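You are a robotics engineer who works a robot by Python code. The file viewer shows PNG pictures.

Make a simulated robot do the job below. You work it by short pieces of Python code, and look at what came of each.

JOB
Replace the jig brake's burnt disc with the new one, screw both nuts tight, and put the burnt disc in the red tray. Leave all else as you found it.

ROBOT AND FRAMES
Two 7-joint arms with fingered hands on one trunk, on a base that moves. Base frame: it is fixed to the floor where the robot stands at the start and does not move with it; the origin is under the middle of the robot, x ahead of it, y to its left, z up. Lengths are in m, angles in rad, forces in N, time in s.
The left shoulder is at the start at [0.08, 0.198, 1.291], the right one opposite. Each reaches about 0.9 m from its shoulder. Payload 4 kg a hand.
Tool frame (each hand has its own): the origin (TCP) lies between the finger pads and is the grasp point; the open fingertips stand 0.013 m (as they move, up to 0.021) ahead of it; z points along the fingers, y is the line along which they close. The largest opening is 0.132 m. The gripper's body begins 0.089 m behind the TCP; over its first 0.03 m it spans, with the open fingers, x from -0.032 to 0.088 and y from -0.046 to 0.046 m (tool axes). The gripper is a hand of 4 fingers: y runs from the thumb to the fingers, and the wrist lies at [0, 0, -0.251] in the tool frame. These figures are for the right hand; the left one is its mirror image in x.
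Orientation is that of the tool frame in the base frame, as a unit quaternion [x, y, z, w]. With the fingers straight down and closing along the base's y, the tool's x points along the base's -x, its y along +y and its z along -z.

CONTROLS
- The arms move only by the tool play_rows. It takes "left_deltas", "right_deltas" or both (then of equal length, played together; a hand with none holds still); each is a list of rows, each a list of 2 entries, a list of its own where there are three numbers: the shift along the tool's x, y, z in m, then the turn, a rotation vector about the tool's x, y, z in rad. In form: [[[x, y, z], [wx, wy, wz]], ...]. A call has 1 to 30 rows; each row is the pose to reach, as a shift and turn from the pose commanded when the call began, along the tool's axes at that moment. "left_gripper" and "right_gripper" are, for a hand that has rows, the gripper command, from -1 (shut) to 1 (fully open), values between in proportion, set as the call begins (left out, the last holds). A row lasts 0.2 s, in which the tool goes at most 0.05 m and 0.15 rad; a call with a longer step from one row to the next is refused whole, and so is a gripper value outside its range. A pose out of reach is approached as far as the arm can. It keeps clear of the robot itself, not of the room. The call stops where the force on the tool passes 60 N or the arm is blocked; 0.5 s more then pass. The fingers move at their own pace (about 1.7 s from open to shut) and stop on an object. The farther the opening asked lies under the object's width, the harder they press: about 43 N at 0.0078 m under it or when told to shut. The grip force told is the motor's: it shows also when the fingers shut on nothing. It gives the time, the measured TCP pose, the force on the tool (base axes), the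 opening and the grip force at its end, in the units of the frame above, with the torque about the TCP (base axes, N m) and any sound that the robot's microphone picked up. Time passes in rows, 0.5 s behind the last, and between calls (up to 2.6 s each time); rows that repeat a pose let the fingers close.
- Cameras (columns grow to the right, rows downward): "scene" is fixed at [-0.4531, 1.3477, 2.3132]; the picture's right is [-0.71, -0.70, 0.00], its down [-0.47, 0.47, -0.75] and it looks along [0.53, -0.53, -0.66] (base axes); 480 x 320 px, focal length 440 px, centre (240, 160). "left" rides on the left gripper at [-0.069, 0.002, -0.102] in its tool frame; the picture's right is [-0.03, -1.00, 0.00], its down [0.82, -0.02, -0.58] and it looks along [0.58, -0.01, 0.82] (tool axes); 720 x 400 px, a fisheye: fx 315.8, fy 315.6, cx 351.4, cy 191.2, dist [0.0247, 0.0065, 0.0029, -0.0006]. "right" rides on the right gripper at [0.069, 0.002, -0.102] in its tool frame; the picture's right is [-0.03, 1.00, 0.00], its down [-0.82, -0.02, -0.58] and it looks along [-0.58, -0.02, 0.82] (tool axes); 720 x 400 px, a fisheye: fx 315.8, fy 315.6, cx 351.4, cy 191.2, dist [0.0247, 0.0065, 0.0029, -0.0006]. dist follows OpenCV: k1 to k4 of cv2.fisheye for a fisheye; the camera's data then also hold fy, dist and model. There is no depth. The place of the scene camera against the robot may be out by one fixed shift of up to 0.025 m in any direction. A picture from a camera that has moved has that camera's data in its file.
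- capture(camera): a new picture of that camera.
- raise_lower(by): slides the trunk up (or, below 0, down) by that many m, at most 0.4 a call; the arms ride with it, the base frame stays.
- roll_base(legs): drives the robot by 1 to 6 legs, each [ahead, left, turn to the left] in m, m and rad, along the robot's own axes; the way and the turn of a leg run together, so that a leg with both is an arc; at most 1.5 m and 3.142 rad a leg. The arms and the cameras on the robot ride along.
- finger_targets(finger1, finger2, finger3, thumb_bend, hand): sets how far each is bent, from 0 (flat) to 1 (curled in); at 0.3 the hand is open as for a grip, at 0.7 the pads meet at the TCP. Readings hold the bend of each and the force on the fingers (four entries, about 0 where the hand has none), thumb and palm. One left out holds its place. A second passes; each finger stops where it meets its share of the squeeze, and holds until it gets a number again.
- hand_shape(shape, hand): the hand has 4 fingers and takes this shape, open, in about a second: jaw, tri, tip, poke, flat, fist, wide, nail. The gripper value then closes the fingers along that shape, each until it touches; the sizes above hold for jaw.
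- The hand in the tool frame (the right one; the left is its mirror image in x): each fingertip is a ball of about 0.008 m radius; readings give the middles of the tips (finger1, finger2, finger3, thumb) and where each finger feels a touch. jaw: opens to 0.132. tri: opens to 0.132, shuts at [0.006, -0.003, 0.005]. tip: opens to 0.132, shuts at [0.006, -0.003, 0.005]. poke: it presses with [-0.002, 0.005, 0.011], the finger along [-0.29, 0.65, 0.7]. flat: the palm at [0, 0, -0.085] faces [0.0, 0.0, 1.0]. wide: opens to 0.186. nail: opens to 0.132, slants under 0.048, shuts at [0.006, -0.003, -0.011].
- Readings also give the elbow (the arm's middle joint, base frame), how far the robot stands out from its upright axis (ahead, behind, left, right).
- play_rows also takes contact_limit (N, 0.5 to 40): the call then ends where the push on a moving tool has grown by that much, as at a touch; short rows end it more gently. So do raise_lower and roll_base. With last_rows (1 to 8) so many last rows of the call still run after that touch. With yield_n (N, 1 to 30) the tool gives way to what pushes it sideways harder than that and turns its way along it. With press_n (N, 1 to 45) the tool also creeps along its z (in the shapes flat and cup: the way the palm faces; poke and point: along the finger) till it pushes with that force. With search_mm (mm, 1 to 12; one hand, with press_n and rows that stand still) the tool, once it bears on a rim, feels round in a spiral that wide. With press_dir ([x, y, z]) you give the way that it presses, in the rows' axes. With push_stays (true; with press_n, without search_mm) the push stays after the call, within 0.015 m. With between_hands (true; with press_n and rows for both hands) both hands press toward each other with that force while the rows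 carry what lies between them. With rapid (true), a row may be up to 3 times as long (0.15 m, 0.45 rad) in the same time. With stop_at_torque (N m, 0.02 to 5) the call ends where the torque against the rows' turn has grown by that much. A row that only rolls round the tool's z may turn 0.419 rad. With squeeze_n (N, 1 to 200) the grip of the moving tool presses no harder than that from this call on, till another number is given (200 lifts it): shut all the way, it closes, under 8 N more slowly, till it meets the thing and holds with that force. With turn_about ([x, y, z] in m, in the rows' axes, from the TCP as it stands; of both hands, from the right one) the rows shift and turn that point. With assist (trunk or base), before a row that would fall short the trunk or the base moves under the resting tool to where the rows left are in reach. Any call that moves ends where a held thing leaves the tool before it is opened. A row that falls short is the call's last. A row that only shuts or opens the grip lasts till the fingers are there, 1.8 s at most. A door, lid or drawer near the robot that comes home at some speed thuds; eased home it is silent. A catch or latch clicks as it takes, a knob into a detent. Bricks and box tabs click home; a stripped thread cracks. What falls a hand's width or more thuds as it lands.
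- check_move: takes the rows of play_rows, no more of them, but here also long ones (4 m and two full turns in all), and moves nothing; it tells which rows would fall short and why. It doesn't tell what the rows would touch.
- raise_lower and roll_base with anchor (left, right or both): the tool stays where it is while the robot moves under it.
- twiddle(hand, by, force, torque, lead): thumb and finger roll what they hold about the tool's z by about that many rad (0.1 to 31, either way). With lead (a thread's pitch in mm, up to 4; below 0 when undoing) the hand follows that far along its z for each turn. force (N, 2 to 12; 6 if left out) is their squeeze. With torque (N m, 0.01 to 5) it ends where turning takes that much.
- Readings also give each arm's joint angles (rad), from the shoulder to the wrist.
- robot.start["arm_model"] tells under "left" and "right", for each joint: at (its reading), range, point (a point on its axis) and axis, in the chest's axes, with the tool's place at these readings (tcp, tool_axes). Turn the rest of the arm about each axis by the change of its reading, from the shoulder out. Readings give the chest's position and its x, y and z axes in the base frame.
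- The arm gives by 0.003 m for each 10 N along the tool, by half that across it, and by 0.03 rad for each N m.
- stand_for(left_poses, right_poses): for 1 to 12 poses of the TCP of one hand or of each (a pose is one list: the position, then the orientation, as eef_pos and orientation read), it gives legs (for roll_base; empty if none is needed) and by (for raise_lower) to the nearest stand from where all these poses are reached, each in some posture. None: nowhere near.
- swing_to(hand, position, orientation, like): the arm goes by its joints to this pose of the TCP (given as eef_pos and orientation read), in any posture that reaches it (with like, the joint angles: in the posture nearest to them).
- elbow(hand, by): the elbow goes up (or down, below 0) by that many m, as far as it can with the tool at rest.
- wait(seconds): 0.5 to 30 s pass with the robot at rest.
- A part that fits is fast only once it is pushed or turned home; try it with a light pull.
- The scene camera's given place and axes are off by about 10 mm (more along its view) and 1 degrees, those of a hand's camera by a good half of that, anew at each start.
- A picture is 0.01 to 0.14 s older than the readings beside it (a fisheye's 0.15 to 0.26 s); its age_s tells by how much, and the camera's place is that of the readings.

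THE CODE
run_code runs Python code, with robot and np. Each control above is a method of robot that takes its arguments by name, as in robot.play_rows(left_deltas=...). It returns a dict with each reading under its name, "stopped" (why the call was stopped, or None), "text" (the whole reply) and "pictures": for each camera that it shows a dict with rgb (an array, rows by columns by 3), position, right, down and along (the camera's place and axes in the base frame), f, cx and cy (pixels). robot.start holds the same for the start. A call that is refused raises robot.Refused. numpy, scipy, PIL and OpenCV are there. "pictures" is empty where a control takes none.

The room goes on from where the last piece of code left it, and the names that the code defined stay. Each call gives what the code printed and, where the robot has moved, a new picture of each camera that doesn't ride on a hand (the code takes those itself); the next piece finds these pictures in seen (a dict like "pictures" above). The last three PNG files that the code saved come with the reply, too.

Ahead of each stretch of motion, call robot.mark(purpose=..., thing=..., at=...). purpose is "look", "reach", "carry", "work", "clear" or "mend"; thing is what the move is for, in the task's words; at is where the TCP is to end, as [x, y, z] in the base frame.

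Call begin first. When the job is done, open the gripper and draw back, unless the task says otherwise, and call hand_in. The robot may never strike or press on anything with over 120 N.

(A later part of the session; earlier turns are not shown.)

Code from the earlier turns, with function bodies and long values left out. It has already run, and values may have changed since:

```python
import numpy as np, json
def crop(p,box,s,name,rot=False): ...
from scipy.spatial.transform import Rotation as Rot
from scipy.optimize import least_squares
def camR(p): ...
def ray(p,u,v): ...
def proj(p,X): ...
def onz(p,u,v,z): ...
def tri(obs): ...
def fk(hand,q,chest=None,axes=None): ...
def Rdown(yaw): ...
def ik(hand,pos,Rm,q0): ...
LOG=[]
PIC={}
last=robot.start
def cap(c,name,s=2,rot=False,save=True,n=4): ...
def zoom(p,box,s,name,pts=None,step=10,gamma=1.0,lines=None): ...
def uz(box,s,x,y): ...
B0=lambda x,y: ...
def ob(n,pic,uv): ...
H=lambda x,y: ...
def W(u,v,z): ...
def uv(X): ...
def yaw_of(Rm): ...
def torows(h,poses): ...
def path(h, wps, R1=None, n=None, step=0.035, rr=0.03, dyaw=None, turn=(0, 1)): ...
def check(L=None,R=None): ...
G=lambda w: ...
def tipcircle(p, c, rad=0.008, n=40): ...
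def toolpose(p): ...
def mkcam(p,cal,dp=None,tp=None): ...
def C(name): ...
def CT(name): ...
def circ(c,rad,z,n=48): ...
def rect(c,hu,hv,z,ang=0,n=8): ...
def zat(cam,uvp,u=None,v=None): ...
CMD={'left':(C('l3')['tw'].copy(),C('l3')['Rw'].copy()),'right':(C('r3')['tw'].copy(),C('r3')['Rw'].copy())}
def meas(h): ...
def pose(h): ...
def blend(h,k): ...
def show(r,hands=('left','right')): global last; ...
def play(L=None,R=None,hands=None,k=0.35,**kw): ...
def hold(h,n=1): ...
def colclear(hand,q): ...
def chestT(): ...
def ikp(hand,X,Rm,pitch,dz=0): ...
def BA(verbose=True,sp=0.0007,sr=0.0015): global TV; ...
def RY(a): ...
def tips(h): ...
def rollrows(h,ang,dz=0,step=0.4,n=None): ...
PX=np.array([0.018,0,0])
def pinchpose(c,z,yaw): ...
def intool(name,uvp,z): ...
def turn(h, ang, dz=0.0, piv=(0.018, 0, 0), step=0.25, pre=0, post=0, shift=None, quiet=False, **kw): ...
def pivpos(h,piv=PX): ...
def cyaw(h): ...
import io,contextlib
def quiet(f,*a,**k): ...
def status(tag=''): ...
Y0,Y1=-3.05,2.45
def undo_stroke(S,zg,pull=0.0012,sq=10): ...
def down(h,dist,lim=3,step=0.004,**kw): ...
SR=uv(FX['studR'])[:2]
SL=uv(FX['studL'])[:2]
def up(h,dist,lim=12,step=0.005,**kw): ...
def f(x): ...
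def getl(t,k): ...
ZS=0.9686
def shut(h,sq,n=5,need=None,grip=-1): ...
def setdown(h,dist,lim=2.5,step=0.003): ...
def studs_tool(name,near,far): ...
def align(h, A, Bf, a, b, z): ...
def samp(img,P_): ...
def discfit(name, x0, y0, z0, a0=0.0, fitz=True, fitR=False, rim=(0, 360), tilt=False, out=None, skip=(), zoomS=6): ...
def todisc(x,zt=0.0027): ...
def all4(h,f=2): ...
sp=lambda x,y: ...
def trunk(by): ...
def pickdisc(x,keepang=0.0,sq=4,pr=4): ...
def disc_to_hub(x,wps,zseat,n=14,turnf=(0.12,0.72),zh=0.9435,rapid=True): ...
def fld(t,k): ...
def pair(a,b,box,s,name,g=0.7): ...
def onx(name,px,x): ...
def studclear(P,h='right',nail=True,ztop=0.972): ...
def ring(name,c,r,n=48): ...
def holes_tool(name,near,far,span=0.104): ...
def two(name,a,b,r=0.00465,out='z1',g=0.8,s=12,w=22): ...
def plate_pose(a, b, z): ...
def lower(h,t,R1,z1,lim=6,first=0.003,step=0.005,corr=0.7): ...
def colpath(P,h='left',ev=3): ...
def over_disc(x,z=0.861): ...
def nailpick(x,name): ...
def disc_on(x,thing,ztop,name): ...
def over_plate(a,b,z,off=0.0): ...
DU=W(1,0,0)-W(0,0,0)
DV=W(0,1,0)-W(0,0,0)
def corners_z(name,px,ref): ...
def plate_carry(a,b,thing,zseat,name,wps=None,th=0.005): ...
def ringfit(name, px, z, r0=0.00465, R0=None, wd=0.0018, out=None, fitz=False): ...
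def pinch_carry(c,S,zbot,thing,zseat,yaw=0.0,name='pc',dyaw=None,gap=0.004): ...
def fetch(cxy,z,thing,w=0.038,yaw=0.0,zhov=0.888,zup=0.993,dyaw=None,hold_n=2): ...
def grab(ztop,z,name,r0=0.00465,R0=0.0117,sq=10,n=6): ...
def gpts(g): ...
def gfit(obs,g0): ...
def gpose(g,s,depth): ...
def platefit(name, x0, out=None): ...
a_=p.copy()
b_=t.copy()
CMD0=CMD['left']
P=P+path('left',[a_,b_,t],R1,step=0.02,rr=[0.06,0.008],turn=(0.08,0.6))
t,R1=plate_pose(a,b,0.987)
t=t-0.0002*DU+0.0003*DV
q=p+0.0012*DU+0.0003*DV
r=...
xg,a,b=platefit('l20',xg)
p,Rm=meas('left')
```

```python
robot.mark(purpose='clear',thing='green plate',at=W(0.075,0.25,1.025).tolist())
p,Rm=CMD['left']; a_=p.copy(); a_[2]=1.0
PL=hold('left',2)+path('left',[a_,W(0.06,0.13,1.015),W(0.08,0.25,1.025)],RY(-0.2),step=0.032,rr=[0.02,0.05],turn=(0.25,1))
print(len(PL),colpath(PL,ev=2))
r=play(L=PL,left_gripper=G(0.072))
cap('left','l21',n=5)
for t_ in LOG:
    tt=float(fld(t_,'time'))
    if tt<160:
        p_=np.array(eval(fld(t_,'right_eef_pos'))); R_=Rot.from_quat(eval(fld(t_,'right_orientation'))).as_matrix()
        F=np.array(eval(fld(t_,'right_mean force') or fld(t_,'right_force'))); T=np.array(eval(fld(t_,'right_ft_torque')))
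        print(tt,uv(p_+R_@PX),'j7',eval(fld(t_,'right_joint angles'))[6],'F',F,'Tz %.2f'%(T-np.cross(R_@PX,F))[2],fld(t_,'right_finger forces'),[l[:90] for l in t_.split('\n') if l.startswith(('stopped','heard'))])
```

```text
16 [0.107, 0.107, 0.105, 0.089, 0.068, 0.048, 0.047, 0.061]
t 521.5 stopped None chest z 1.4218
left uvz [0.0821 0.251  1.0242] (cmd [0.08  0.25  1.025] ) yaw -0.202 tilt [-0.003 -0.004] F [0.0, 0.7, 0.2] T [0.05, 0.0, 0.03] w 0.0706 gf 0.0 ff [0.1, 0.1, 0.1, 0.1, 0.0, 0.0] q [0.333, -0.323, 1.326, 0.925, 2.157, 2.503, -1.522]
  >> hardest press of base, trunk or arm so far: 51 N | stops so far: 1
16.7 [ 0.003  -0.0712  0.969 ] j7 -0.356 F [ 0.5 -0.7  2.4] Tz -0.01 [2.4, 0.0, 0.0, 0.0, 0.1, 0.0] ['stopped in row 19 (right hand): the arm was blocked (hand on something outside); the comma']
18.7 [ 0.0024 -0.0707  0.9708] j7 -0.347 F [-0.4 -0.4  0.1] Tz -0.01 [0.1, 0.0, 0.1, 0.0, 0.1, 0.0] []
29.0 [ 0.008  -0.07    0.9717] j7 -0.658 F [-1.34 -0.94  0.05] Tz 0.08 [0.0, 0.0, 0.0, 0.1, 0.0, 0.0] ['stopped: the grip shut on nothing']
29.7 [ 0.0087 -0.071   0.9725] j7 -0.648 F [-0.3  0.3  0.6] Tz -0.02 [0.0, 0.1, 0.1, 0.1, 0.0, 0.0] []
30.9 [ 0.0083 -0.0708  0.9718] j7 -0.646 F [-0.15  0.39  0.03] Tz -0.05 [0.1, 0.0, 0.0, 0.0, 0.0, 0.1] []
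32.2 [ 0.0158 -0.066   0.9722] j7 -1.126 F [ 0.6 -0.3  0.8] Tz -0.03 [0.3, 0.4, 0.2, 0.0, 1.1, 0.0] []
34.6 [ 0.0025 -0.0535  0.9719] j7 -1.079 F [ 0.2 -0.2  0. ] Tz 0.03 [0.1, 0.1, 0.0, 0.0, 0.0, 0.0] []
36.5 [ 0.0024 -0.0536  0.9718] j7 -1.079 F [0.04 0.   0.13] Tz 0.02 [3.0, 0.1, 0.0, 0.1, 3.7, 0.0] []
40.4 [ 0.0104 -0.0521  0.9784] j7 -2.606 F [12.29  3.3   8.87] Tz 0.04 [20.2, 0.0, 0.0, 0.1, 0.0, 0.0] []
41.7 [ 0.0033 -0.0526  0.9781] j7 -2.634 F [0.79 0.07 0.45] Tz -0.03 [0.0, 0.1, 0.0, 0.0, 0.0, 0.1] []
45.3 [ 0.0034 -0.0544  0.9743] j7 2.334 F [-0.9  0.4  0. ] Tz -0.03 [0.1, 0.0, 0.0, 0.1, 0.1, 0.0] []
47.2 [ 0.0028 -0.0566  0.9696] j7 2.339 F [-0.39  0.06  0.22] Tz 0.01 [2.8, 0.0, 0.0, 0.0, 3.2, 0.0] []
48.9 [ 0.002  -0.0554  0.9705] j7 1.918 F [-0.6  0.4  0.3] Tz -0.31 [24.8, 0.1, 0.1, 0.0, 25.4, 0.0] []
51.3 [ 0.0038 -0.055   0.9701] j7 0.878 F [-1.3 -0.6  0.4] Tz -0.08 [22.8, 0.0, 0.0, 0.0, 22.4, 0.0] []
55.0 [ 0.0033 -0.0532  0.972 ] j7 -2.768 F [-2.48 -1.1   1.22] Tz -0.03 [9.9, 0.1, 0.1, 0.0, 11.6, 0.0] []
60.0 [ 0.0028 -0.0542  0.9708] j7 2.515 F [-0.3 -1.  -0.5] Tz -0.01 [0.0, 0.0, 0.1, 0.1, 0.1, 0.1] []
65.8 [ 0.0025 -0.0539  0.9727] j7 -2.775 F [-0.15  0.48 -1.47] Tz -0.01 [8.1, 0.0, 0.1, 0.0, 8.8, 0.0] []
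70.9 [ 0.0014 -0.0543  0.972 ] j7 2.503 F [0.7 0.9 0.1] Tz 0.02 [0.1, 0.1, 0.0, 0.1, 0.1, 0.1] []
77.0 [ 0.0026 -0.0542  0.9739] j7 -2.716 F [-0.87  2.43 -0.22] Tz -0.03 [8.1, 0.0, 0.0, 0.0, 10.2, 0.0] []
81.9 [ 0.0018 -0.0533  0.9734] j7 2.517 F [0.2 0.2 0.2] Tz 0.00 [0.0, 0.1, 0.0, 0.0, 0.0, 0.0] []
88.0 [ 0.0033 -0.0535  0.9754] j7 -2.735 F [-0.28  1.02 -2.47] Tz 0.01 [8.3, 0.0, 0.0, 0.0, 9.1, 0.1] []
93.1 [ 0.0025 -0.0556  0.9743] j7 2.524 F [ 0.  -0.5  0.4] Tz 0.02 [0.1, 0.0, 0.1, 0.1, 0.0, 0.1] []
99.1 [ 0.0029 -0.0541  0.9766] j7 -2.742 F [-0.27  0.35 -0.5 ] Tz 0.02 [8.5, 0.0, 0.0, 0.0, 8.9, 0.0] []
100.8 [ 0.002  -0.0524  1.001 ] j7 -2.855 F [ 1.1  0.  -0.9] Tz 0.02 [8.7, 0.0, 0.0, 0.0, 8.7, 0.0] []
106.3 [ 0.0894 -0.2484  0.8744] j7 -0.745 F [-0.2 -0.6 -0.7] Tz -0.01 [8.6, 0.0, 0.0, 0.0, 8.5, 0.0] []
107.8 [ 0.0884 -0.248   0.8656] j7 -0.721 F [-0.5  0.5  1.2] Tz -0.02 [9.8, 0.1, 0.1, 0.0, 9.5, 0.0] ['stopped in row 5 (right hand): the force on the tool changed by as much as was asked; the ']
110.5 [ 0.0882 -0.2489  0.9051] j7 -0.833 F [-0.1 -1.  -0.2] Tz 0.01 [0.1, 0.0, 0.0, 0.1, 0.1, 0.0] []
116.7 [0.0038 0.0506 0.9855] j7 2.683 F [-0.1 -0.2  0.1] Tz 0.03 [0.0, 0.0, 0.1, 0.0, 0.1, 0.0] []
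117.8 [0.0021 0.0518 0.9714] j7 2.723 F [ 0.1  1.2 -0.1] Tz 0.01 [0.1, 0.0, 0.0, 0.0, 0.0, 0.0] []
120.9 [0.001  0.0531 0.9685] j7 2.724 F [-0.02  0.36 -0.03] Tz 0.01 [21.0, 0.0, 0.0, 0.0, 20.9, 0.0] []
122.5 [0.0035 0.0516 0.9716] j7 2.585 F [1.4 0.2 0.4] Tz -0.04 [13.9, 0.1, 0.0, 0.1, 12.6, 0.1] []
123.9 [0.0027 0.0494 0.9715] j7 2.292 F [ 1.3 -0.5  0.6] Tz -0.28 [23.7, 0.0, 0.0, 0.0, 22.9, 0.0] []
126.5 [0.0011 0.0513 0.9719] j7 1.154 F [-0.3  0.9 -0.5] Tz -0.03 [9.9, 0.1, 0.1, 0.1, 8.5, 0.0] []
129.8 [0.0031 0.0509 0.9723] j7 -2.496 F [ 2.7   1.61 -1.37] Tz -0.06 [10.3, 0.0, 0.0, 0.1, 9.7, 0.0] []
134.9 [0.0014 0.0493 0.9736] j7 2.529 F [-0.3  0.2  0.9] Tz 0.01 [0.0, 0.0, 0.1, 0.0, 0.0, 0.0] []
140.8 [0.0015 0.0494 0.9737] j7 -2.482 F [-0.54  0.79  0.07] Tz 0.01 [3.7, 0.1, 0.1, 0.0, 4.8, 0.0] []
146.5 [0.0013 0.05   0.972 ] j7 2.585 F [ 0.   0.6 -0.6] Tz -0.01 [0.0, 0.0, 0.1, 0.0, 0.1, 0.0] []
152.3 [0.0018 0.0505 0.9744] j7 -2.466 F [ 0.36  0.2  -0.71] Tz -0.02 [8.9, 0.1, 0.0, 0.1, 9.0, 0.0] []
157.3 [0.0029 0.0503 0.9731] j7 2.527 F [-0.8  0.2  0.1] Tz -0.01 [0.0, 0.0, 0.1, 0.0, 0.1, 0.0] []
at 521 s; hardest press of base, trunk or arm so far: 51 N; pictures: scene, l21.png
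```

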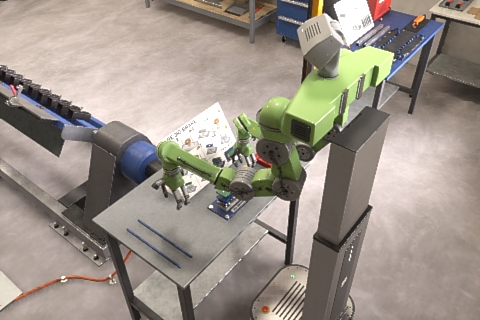

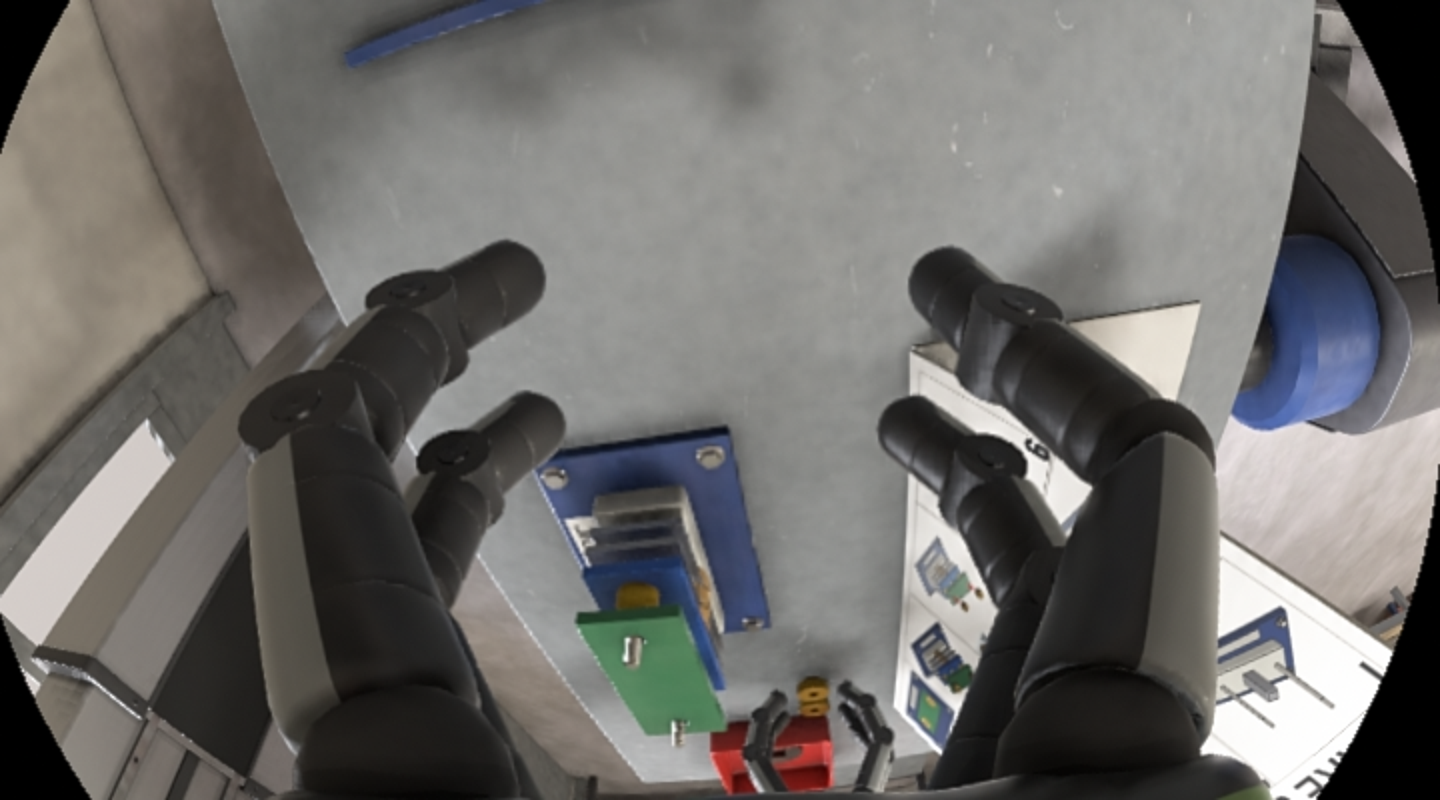

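```python
cap('right','q2',n=8,save=False); p,Rm=meas('right'); ZN=0.863
print(uv(p))
c=ringfit('q2',H(702,227),p[2]-ZN,r0=0.0042,R0=0.014,wd=0.0015,out='z1'); c2=ringfit('q2',H(701,68),p[2]-ZN,r0=0.0042,R0=0.014,wd=0.0015,out='z2')
NL=uv(p+Rm@c); NR=uv(p+Rm@c2); print(NL,NR)
```

```text
[ 0.0867 -0.1988  0.8886]
ring q2 [ 0.0152 -0.0016  0.0256] r 0.0044 n 45 rms 0.11
ring q2 [ 0.0498 -0.001   0.0256] r 0.0043 n 45 rms 0.06
[ 0.0882 -0.2141  0.8631] [ 0.0876 -0.2488  0.8634]
at 521 s; hardest press of base, trunk or arm so far: 51 N; pictures: z1.png, z2.png
```

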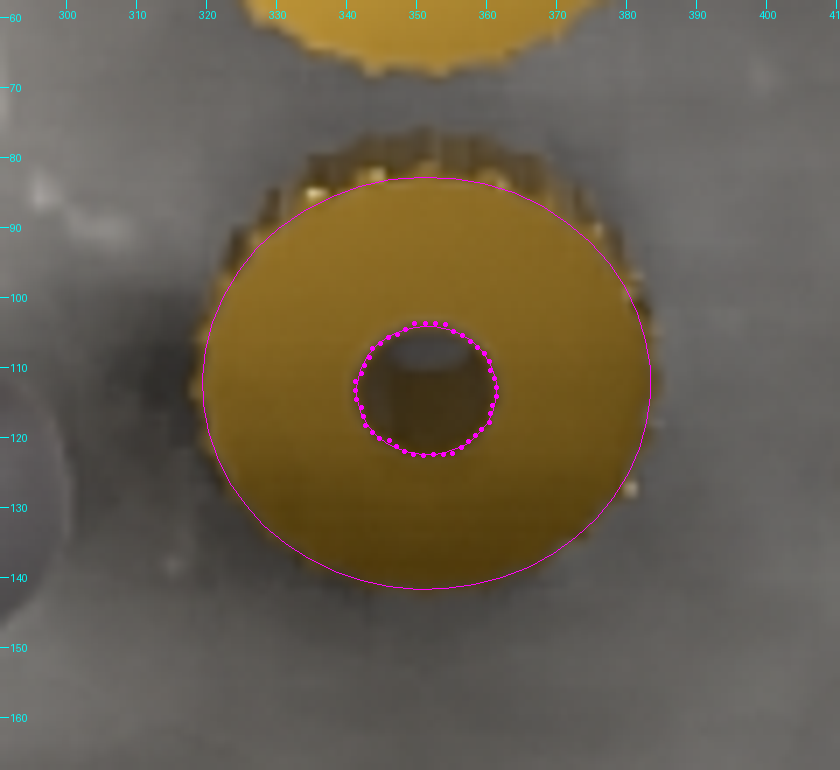

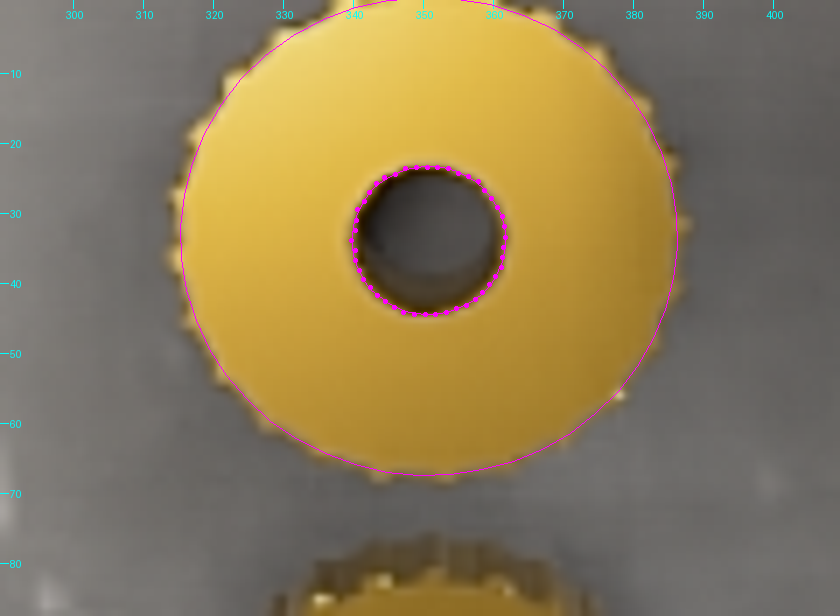

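```python
def nutgrab(c,name):
    p,Rm=meas('right'); pc,Rc=CMD['right']; t=p+Rm@(np.r_[c[:2],0]-PX-[-0.0003,0,0])+(pc-p)*0.4; t[2]=0.8655
    robot.mark(purpose='reach',thing='nut',at=t.tolist())
    r=quiet(play,R=path('right',[t+[0,0,0.008],t],RY(0.0),n=5))
    r=quiet(play,R=hold('right',7),right_gripper=-1,squeeze_n=10,press_n=1.5)
    if min(r['right_finger forces'][i] for i in (0,4))<6: r=robot.wait(seconds=0.6); quiet(lambda:(show(r,['right']),r)[1])
    status(name); cap('right',name,n=8); zt=meas('right')[0][2]-ZN
    return ringfit(name,proj(CT(name),[0.018,0,zt])[0],zt,r0=0.0043,R0=0.014,wd=0.002,out='z1')
c=nutgrab(c,'q3')
```

```text
q3 t 526.1 piv [ 0.087  -0.2155  0.8639] cmd z 0.8638 F [-0.5 -0.1  1.2] Tz -0.03 ff 9.9 9.8 tips y 0.0189 -0.0175 z 0.0052 0.0051 j7 -0.52
ring q3 [0.0164 0.001  0.0008] r 0.0039 n 35 rms 0.36
at 526 s; hardest press of base, trunk or arm so far: 51 N; pictures: scene, q3.png, z1.png
```

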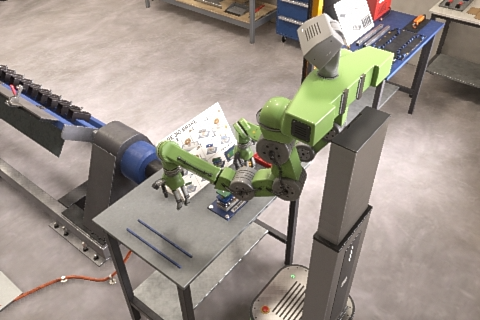

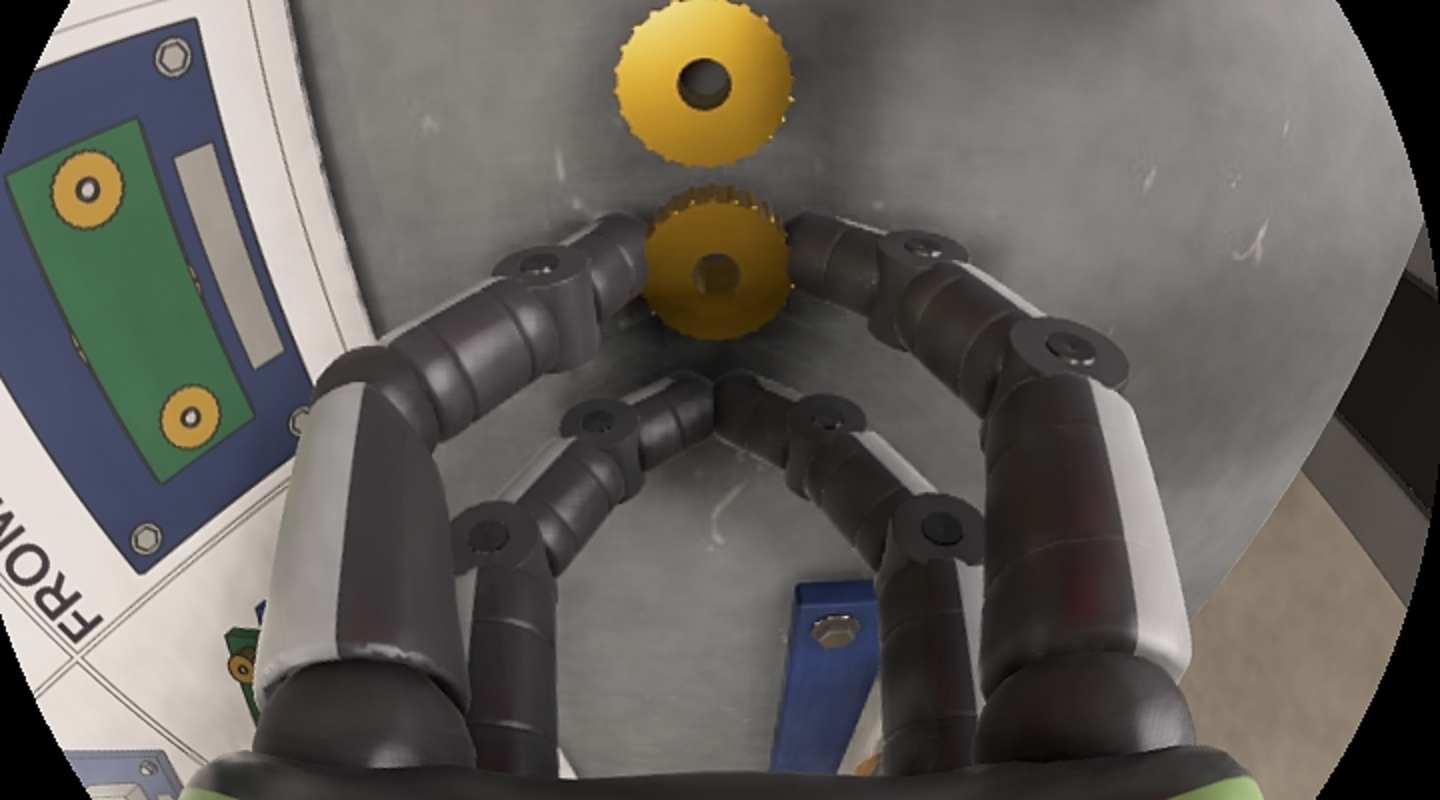

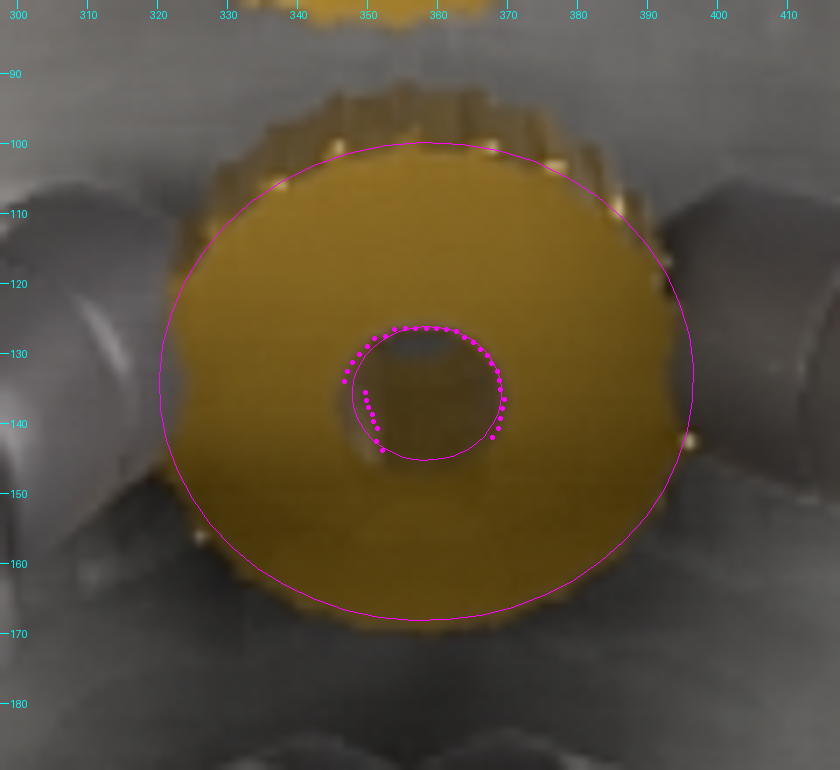

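```python
def nutfit(name,c0,out=None,hN=0.014,R=0.0143,usebottom=True,fitz=False):
    cam=CT(name); rgb=PIC[name]['rgb']; ch=(rgb[...,0]-rgb[...,2])/(rgb.sum(2)+20); c=np.array(c0,float)
    for wd in (0.003,0.002):
        pts=[];zz=[]
        angs=[(a_,0.0) for a_ in np.radians(np.arange(118,243,3.))]+([(a_,hN) for a_ in np.radians(np.arange(-48,49,3.))] if usebottom else [])
        for an,dz in angs:
            s=np.linspace(-wd,wd,41); q=proj(cam,c+[0,0,dz]+np.outer(R+s,[np.cos(an),np.sin(an),0])); v=samp(ch,q)
            if v[:5].mean()<0.15 or v[-5:].mean()>0.5*v[:5].mean(): continue
            lv=(v[:5].mean()+v[-5:].mean())/2; j=np.where((v[:-1]>=lv)&(v[1:]<lv))[0][-1]; i=j+(v[j]-lv)/(v[j]-v[j+1])
            pts.append([np.interp(i,range(41),q[:,0]),np.interp(i,range(41),q[:,1])]); zz.append(dz)
        def f(v):
            z=v[2] if fitz else c[2]
            return np.array([np.linalg.norm(intool(name,q,z+dz)[:2]-v[:2])-R for q,dz in zip(pts,zz)])*1000
        s=least_squares(f,c if fitz else c[:2],loss='soft_l1',f_scale=0.2,x_scale=0.001); c[:len(s.x)]=s.x
    zz=np.array(zz); print('nut',name,c,'n',len(pts),'res top %.2f bottom %.2f rms %.2f'%(s.fun[zz==0].mean(),s.fun[zz>0].mean() if (zz>0).any() else 0,np.sqrt(np.mean(s.fun**2))))
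    if out:
        q=proj(cam,c)[0]; zoom(name,(int(q[0]-60),int(q[1]-55),int(q[0]+60),int(q[1]+50)),7,out,pts=pts,lines=[ring(name,c,R),ring(name,c,0.0043)],gamma=0.7)
    return c
c=nutfit('q3',[0.0162,0.0008,0.0008])
def nut_carry(c,S,name):
    R1=RY(Y1); zb=c[2]+0.014; t=W(S[0],S[1],0.9716+zb+0.004)-R1@np.r_[c[:2],0]
    robot.mark(purpose='carry',thing='nut',at=np.r_[t[:2],0.975].tolist())
    p,Rm=CMD['right']; zt=t[2]+0.008; a_=p.copy(); a_[2]=zt; b_=t.copy(); b_[2]=zt
    P=path('right',[a_,b_,t],R1,n=27,rr=[0.07,0.006],turn=(0.08,0.96),dyaw=Y1-cyaw('right'))
    print(max(np.linalg.norm(Rot.from_matrix(a[1].T@b[1]).as_rotvec()) for a,b in zip(P[:-1],P[1:])))
    for p_,R_ in P:
        q=uv(p_+R_@np.r_[c[:2],zb])
        for S_ in (SR,SL): assert np.hypot(q[0]-S_[0],q[1]-S_[1])>0.07 or q[2]>0.974,(q,)
    r=quiet(play,R=P+[P[-1]]); status('nut'); cap('right',name,n=8); return t,R1
t,R1=nut_carry(c,SL,'q4')
c=nutfit('q4',c,out='z1'); p,Rm=meas('right'); print('bore at',uv(p+Rm@c),'stud',SL)
cap('left','l22',n=6,save=False); zoom('l22',(270,280,400,400),8,'z2',gamma=0.8)
```

```text
nut q3 [0.0158 0.0006 0.0008] n 62 res top -0.13 bottom -1.16 rms 0.68
0.13236754679873572
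nut t 531.8 piv [0.0026 0.0528 0.9912] cmd z 0.9906 F [ 0.  -0.8  0.6] Tz -0.00 ff 8.8 8.8 tips y 0.0189 -0.0175 z 0.0052 0.0051 j7 -2.56
nut q4 [0.0167 0.0007 0.0008] n 50 res top -0.07 bottom -1.30 rms 0.54
bore at [0.0023 0.0513 0.9904] stud [0.0025 0.0503]
at 532 s; hardest press of base, trunk or arm so far: 51 N; pictures: scene, q4.png, z1.png, z2.png
```

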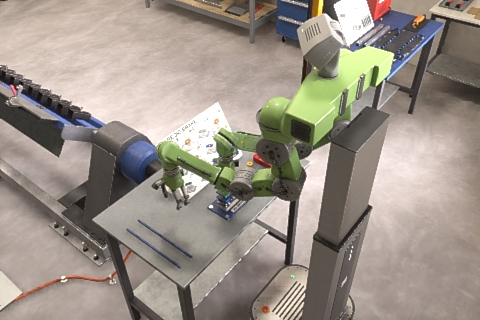

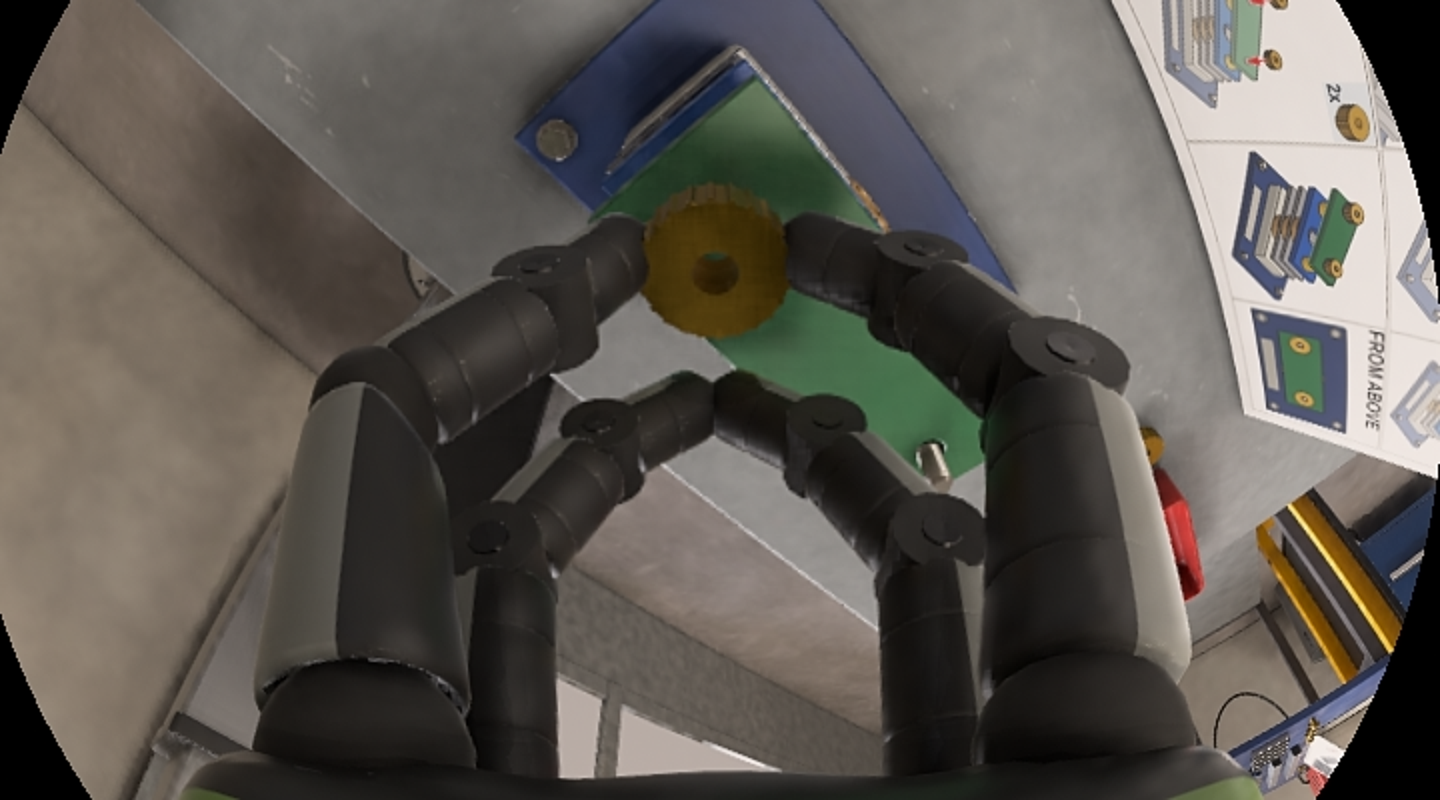

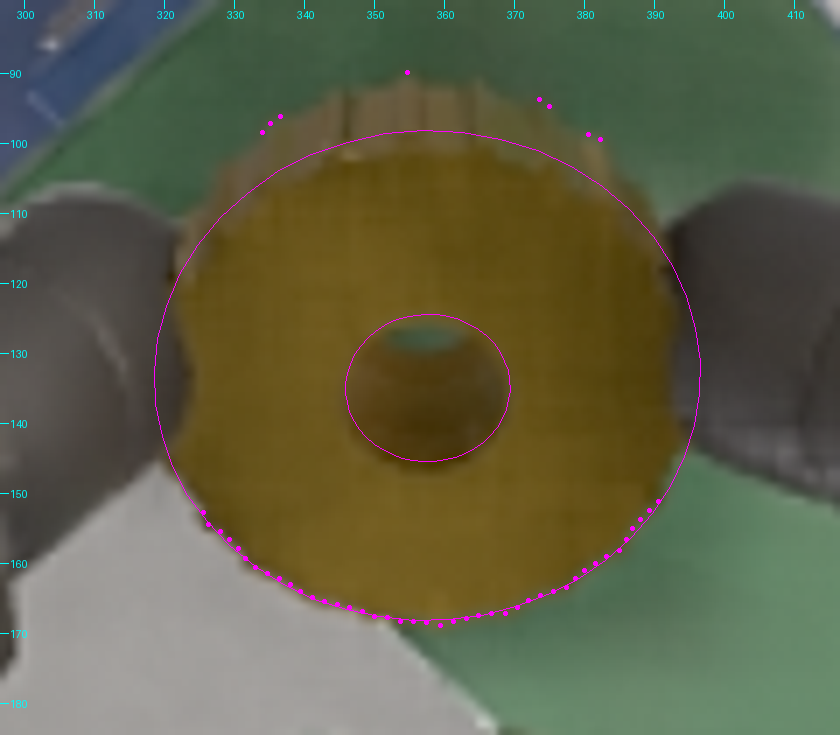

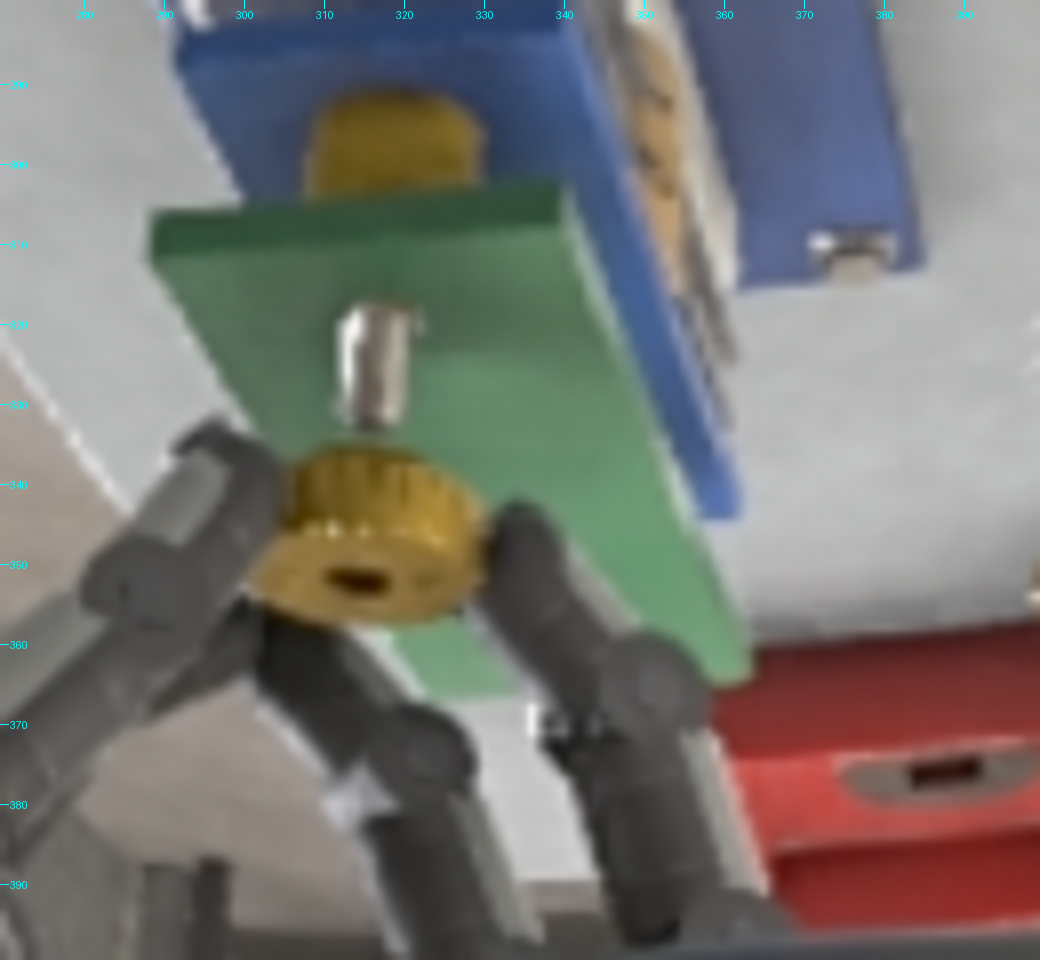

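```python
n2=ringfit('q2',H(701,68),PIC['q2']['tp'][0][2]-0.862 if 'tp' in PIC['q2'] else 0.0266,r0=0.0043,wd=0.0015)
for z in (0.860,0.862,0.864):
    A=nutfit('q2',[0.0152,-0.0016,0.8886-z],usebottom=False); print(z,uv(onz(C('q2'),351.4,113.2,z)),uv(onz(C('q3'),357.6,136.6,z)))
    w2=np.linalg.norm(onz(C('q2'),314.6,34,z)-onz(C('q2'),387.3,32,z)); w3=np.linalg.norm(onz(C('q3'),*H(615,85),z)-onz(C('q3'),*H(793.5,82),z)); print(w2,w3)
c=intool('q4',(357.5,136.5),0.002); print(c,uv(p+Rm@c))
print('far stud',uv(onz(C('q4'),*H(932,448),0.9536)),'left cam nut top',uv(onz(C('l22'),314.3,352,p[2]-0.002)),'stud',uv(onz(C('l22'),315.8,331.5,ZS)))
```

```text
ring q2 [ 0.0497 -0.001   0.0266] r 0.0043 n 45 rms 0.07
nut q2 [ 0.0139 -0.0017  0.0286] n 42 res top 0.02 bottom 0.00 rms 0.14
0.86 [ 0.0882 -0.213   0.86  ] [ 0.0863 -0.2121  0.86  ]
0.029409998456005594 0.029650726642918505
nut q2 [ 0.0149 -0.0017  0.0266] n 42 res top 0.00 bottom 0.00 rms 0.13
0.862 [ 0.0882 -0.2138  0.862 ] [ 0.0863 -0.213   0.862 ]
0.028966021350585697 0.029100281533154835
nut q2 [ 0.016  -0.0016  0.0246] n 42 res top -0.01 bottom 0.00 rms 0.13
0.864 [ 0.0882 -0.2146  0.864 ] [ 0.0863 -0.214   0.864 ]
0.0285220442451658 0.028549836423390946
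[0.0155 0.0007 0.002 ] [0.0015 0.0505 0.9892]
far stud [ 0.0039 -0.0519  0.9536] left cam nut top [0.0003 0.0458 0.9891] stud [0.0018 0.051  0.9686]
at 532 s; hardest press of base, trunk or arm so far: 51 N; pictures: none, as the robot has not moved
```

```python
pc,Rc=CMD['right']; q=pc+0.0004*DU-0.0005*DV
with contextlib.redirect_stdout(io.StringIO()): r=play(R=[(np.r_[q[:2],z],Rc) for z in np.arange(0.989,0.9715,-0.002)],contact_limit=3)
print(r['stopped']); status('on')
cap('right','q5',n=8,save=False); zoom('q5',(297,80,417,185),7,'z1',gamma=0.7)
cap('left','l23',n=6,save=False); zoom('l23',(270,280,400,400),8,'z2',gamma=0.8)
```

```text
None
on t 533.9 piv [0.0031 0.0528 0.9742] cmd z 0.9734 F [ 0.5 -1.1  1.1] Tz -0.01 ff 9.3 8.6 tips y 0.0189 -0.0181 z 0.0052 0.0055 j7 -2.513
at 534 s; hardest press of base, trunk or arm so far: 51 N; pictures: scene, z1.png, z2.png
```

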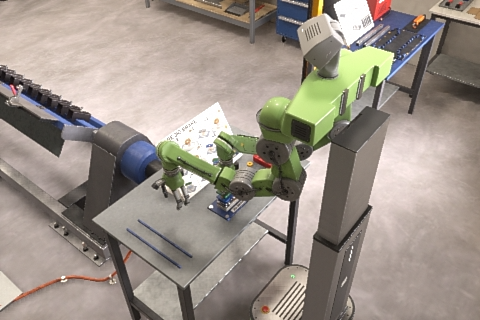

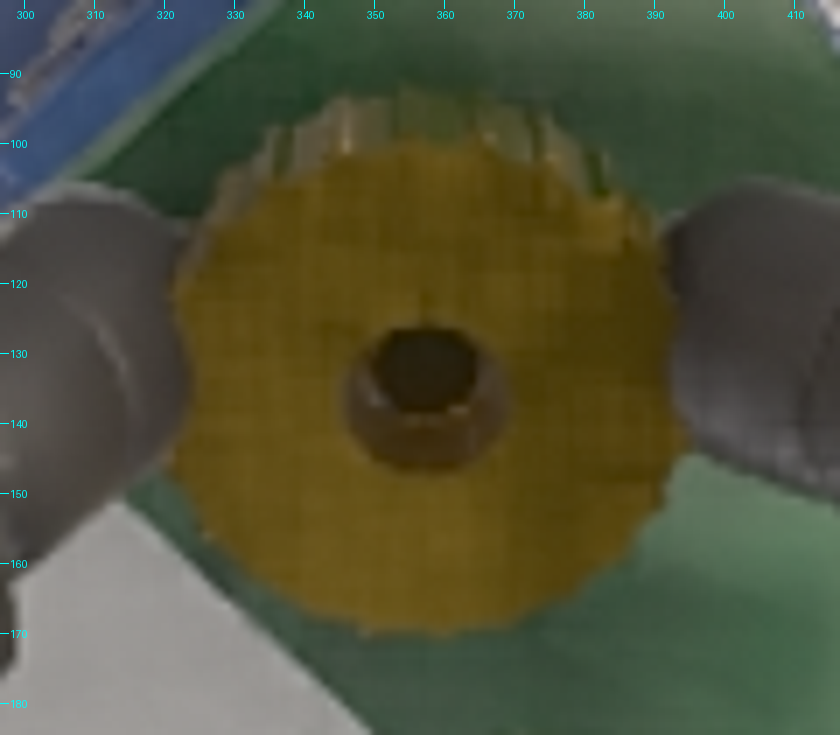

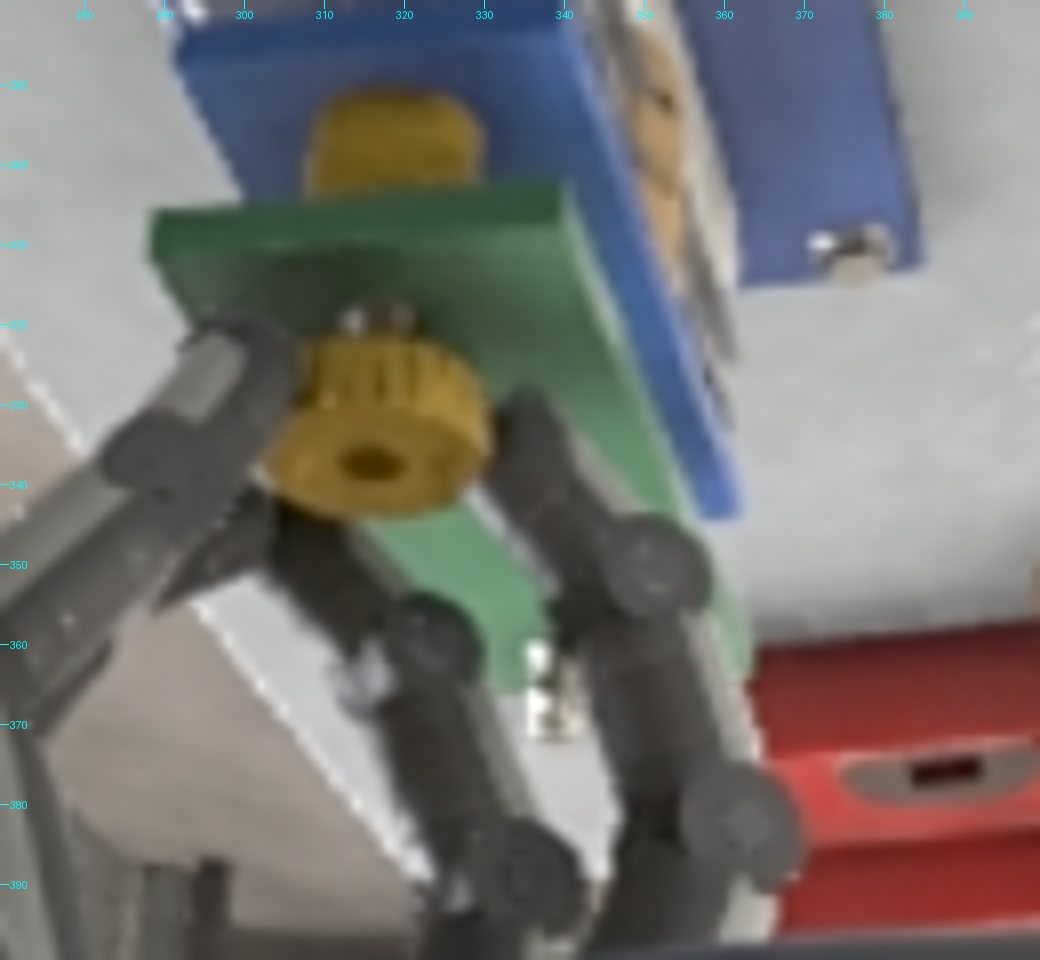

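```python
def nut_h(name,S,cam='left'):
    # height of the nut's top from the darkest blob (its bore) in the waiting left camera
    cap(cam,name,n=6,save=False); c=C(name); q=proj(c,W(S[0],S[1],0.970))[0]; box=(int(q[0]-24),int(q[1]-26),int(q[0]+24),int(min(q[1]+18,400)))
    zoom(name,box,16,'z2',gamma=0.8,step=5,lines=[proj(c,[W(S[0]+0.0143*np.cos(a),S[1]+0.0143*np.sin(a),0.9672) for a in np.linspace(0,6.283,40)])])
robot.mark(purpose='work',thing='left nut',at=pinchpose(SL,0.9698,Y0)[0].tolist())
piv=np.array([0.0157,0.0006,0])
pc,Rc=CMD['right']; sh=W(SL[0],SL[1],0.9718)-(pc+Rc@piv); sh[:2]*=0.7; print(sh)
r=quiet(turn,'right',Y0-cyaw('right'),piv=piv,step=0.3,post=2,shift=sh,rapid=True,stop_at_torque=0.22); status('s1')
print(uv(meas('right')[0]+meas('right')[1]@piv))
cap('right','q6',n=8,save=False); zoom('q6',(297,80,417,185),7,'z1',gamma=0.7)
nut_h('l24',SL)
```

```text
[ 0.0001  0.0001 -0.0016]
s1 t 538.7 piv [0.0017 0.0521 0.9712] cmd z 0.9717 F [ 0.7 -1.3  2.9] Tz 0.06 ff 10.3 9.7 tips y 0.0189 -0.0181 z 0.0052 0.0055 j7 2.658
[0.0025 0.0499 0.9712]
at 539 s; hardest press of base, trunk or arm so far: 51 N; pictures: scene, z1.png, z2.png
```

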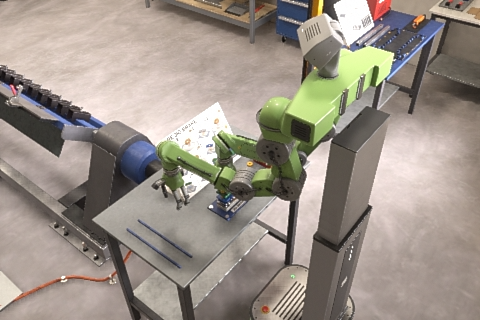

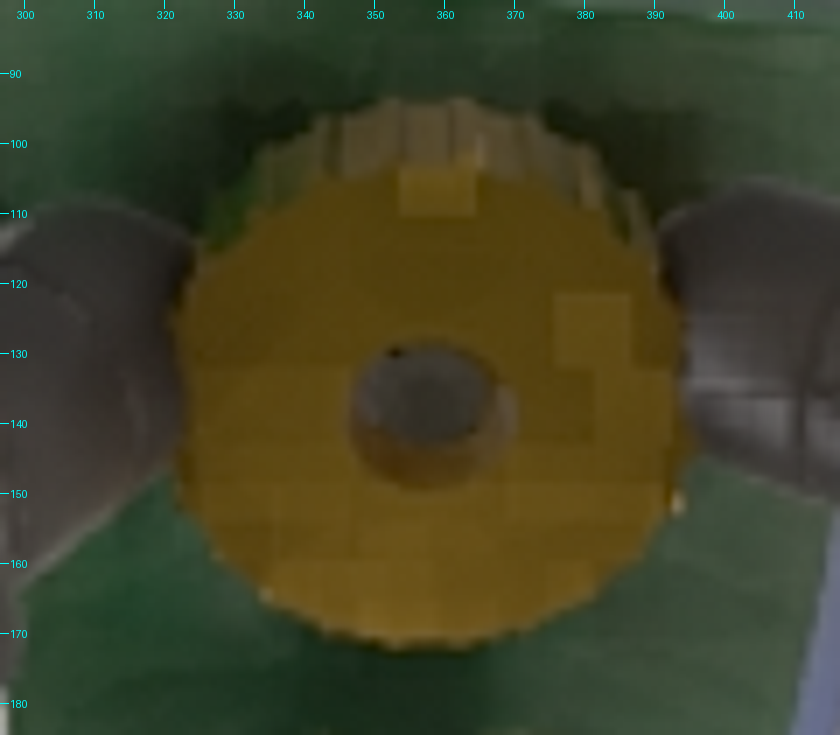

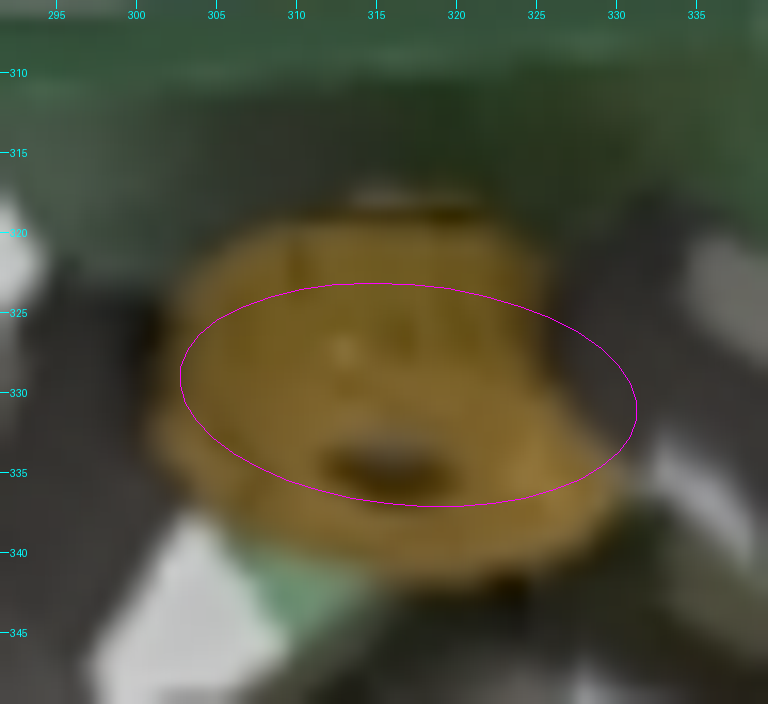

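```python
def windback(S,zg,yaw=None):
    yaw=Y1 if yaw is None else yaw
    quiet(turn,'right',yaw-cyaw('right'),step=0.4,pre=2,post=1,shift=W(*S,zg)-pivpos('right'),rapid=True,right_gripper=G(0.044))
    blend('right',0.25)
def do_stroke(S,zg,z1,sq=10,tq=0.2):
    windback(S,zg); status(' back')
    with contextlib.redirect_stdout(io.StringIO()) as s:
        r=turn('right',Y0-cyaw('right'),piv=(0.0175,0,0),step=0.33,pre=4,post=2,shift=W(*S,z1)-pivpos('right'),rapid=True,right_gripper=-1,squeeze_n=sq,stop_at_torque=tq)
    print(r['stopped'],[l for l in r['text'].split('\n') if 'heard' in l],'yaw %.2f'%cyaw('right')); status(' stroke')
    return r
r=do_stroke(SL,0.9718,0.9706)
cap('right','q7',n=8,save=False); zoom('q7',(297,80,417,185),7,'z1',gamma=0.7)
nut_h('l25',SL)
```

```text
 back t 543.8 piv [0.0027 0.0503 0.9714] cmd z 0.9716 F [-0.1 -0.5 -0.7] Tz -0.02 ff 0.0 0.1 tips y 0.0299 -0.0302 z 0.0049 0.0052 j7 -2.541
None [] yaw -3.05
 stroke t 549.9 piv [0.0023 0.0505 0.9702] cmd z 0.9705 F [ 0.2 -2.8 -0.2] Tz 0.02 ff 8.8 8.8 tips y 0.019 -0.0183 z 0.0054 0.0048 j7 2.646
at 550 s; hardest press of base, trunk or arm so far: 51 N; pictures: scene, z1.png, z2.png
```

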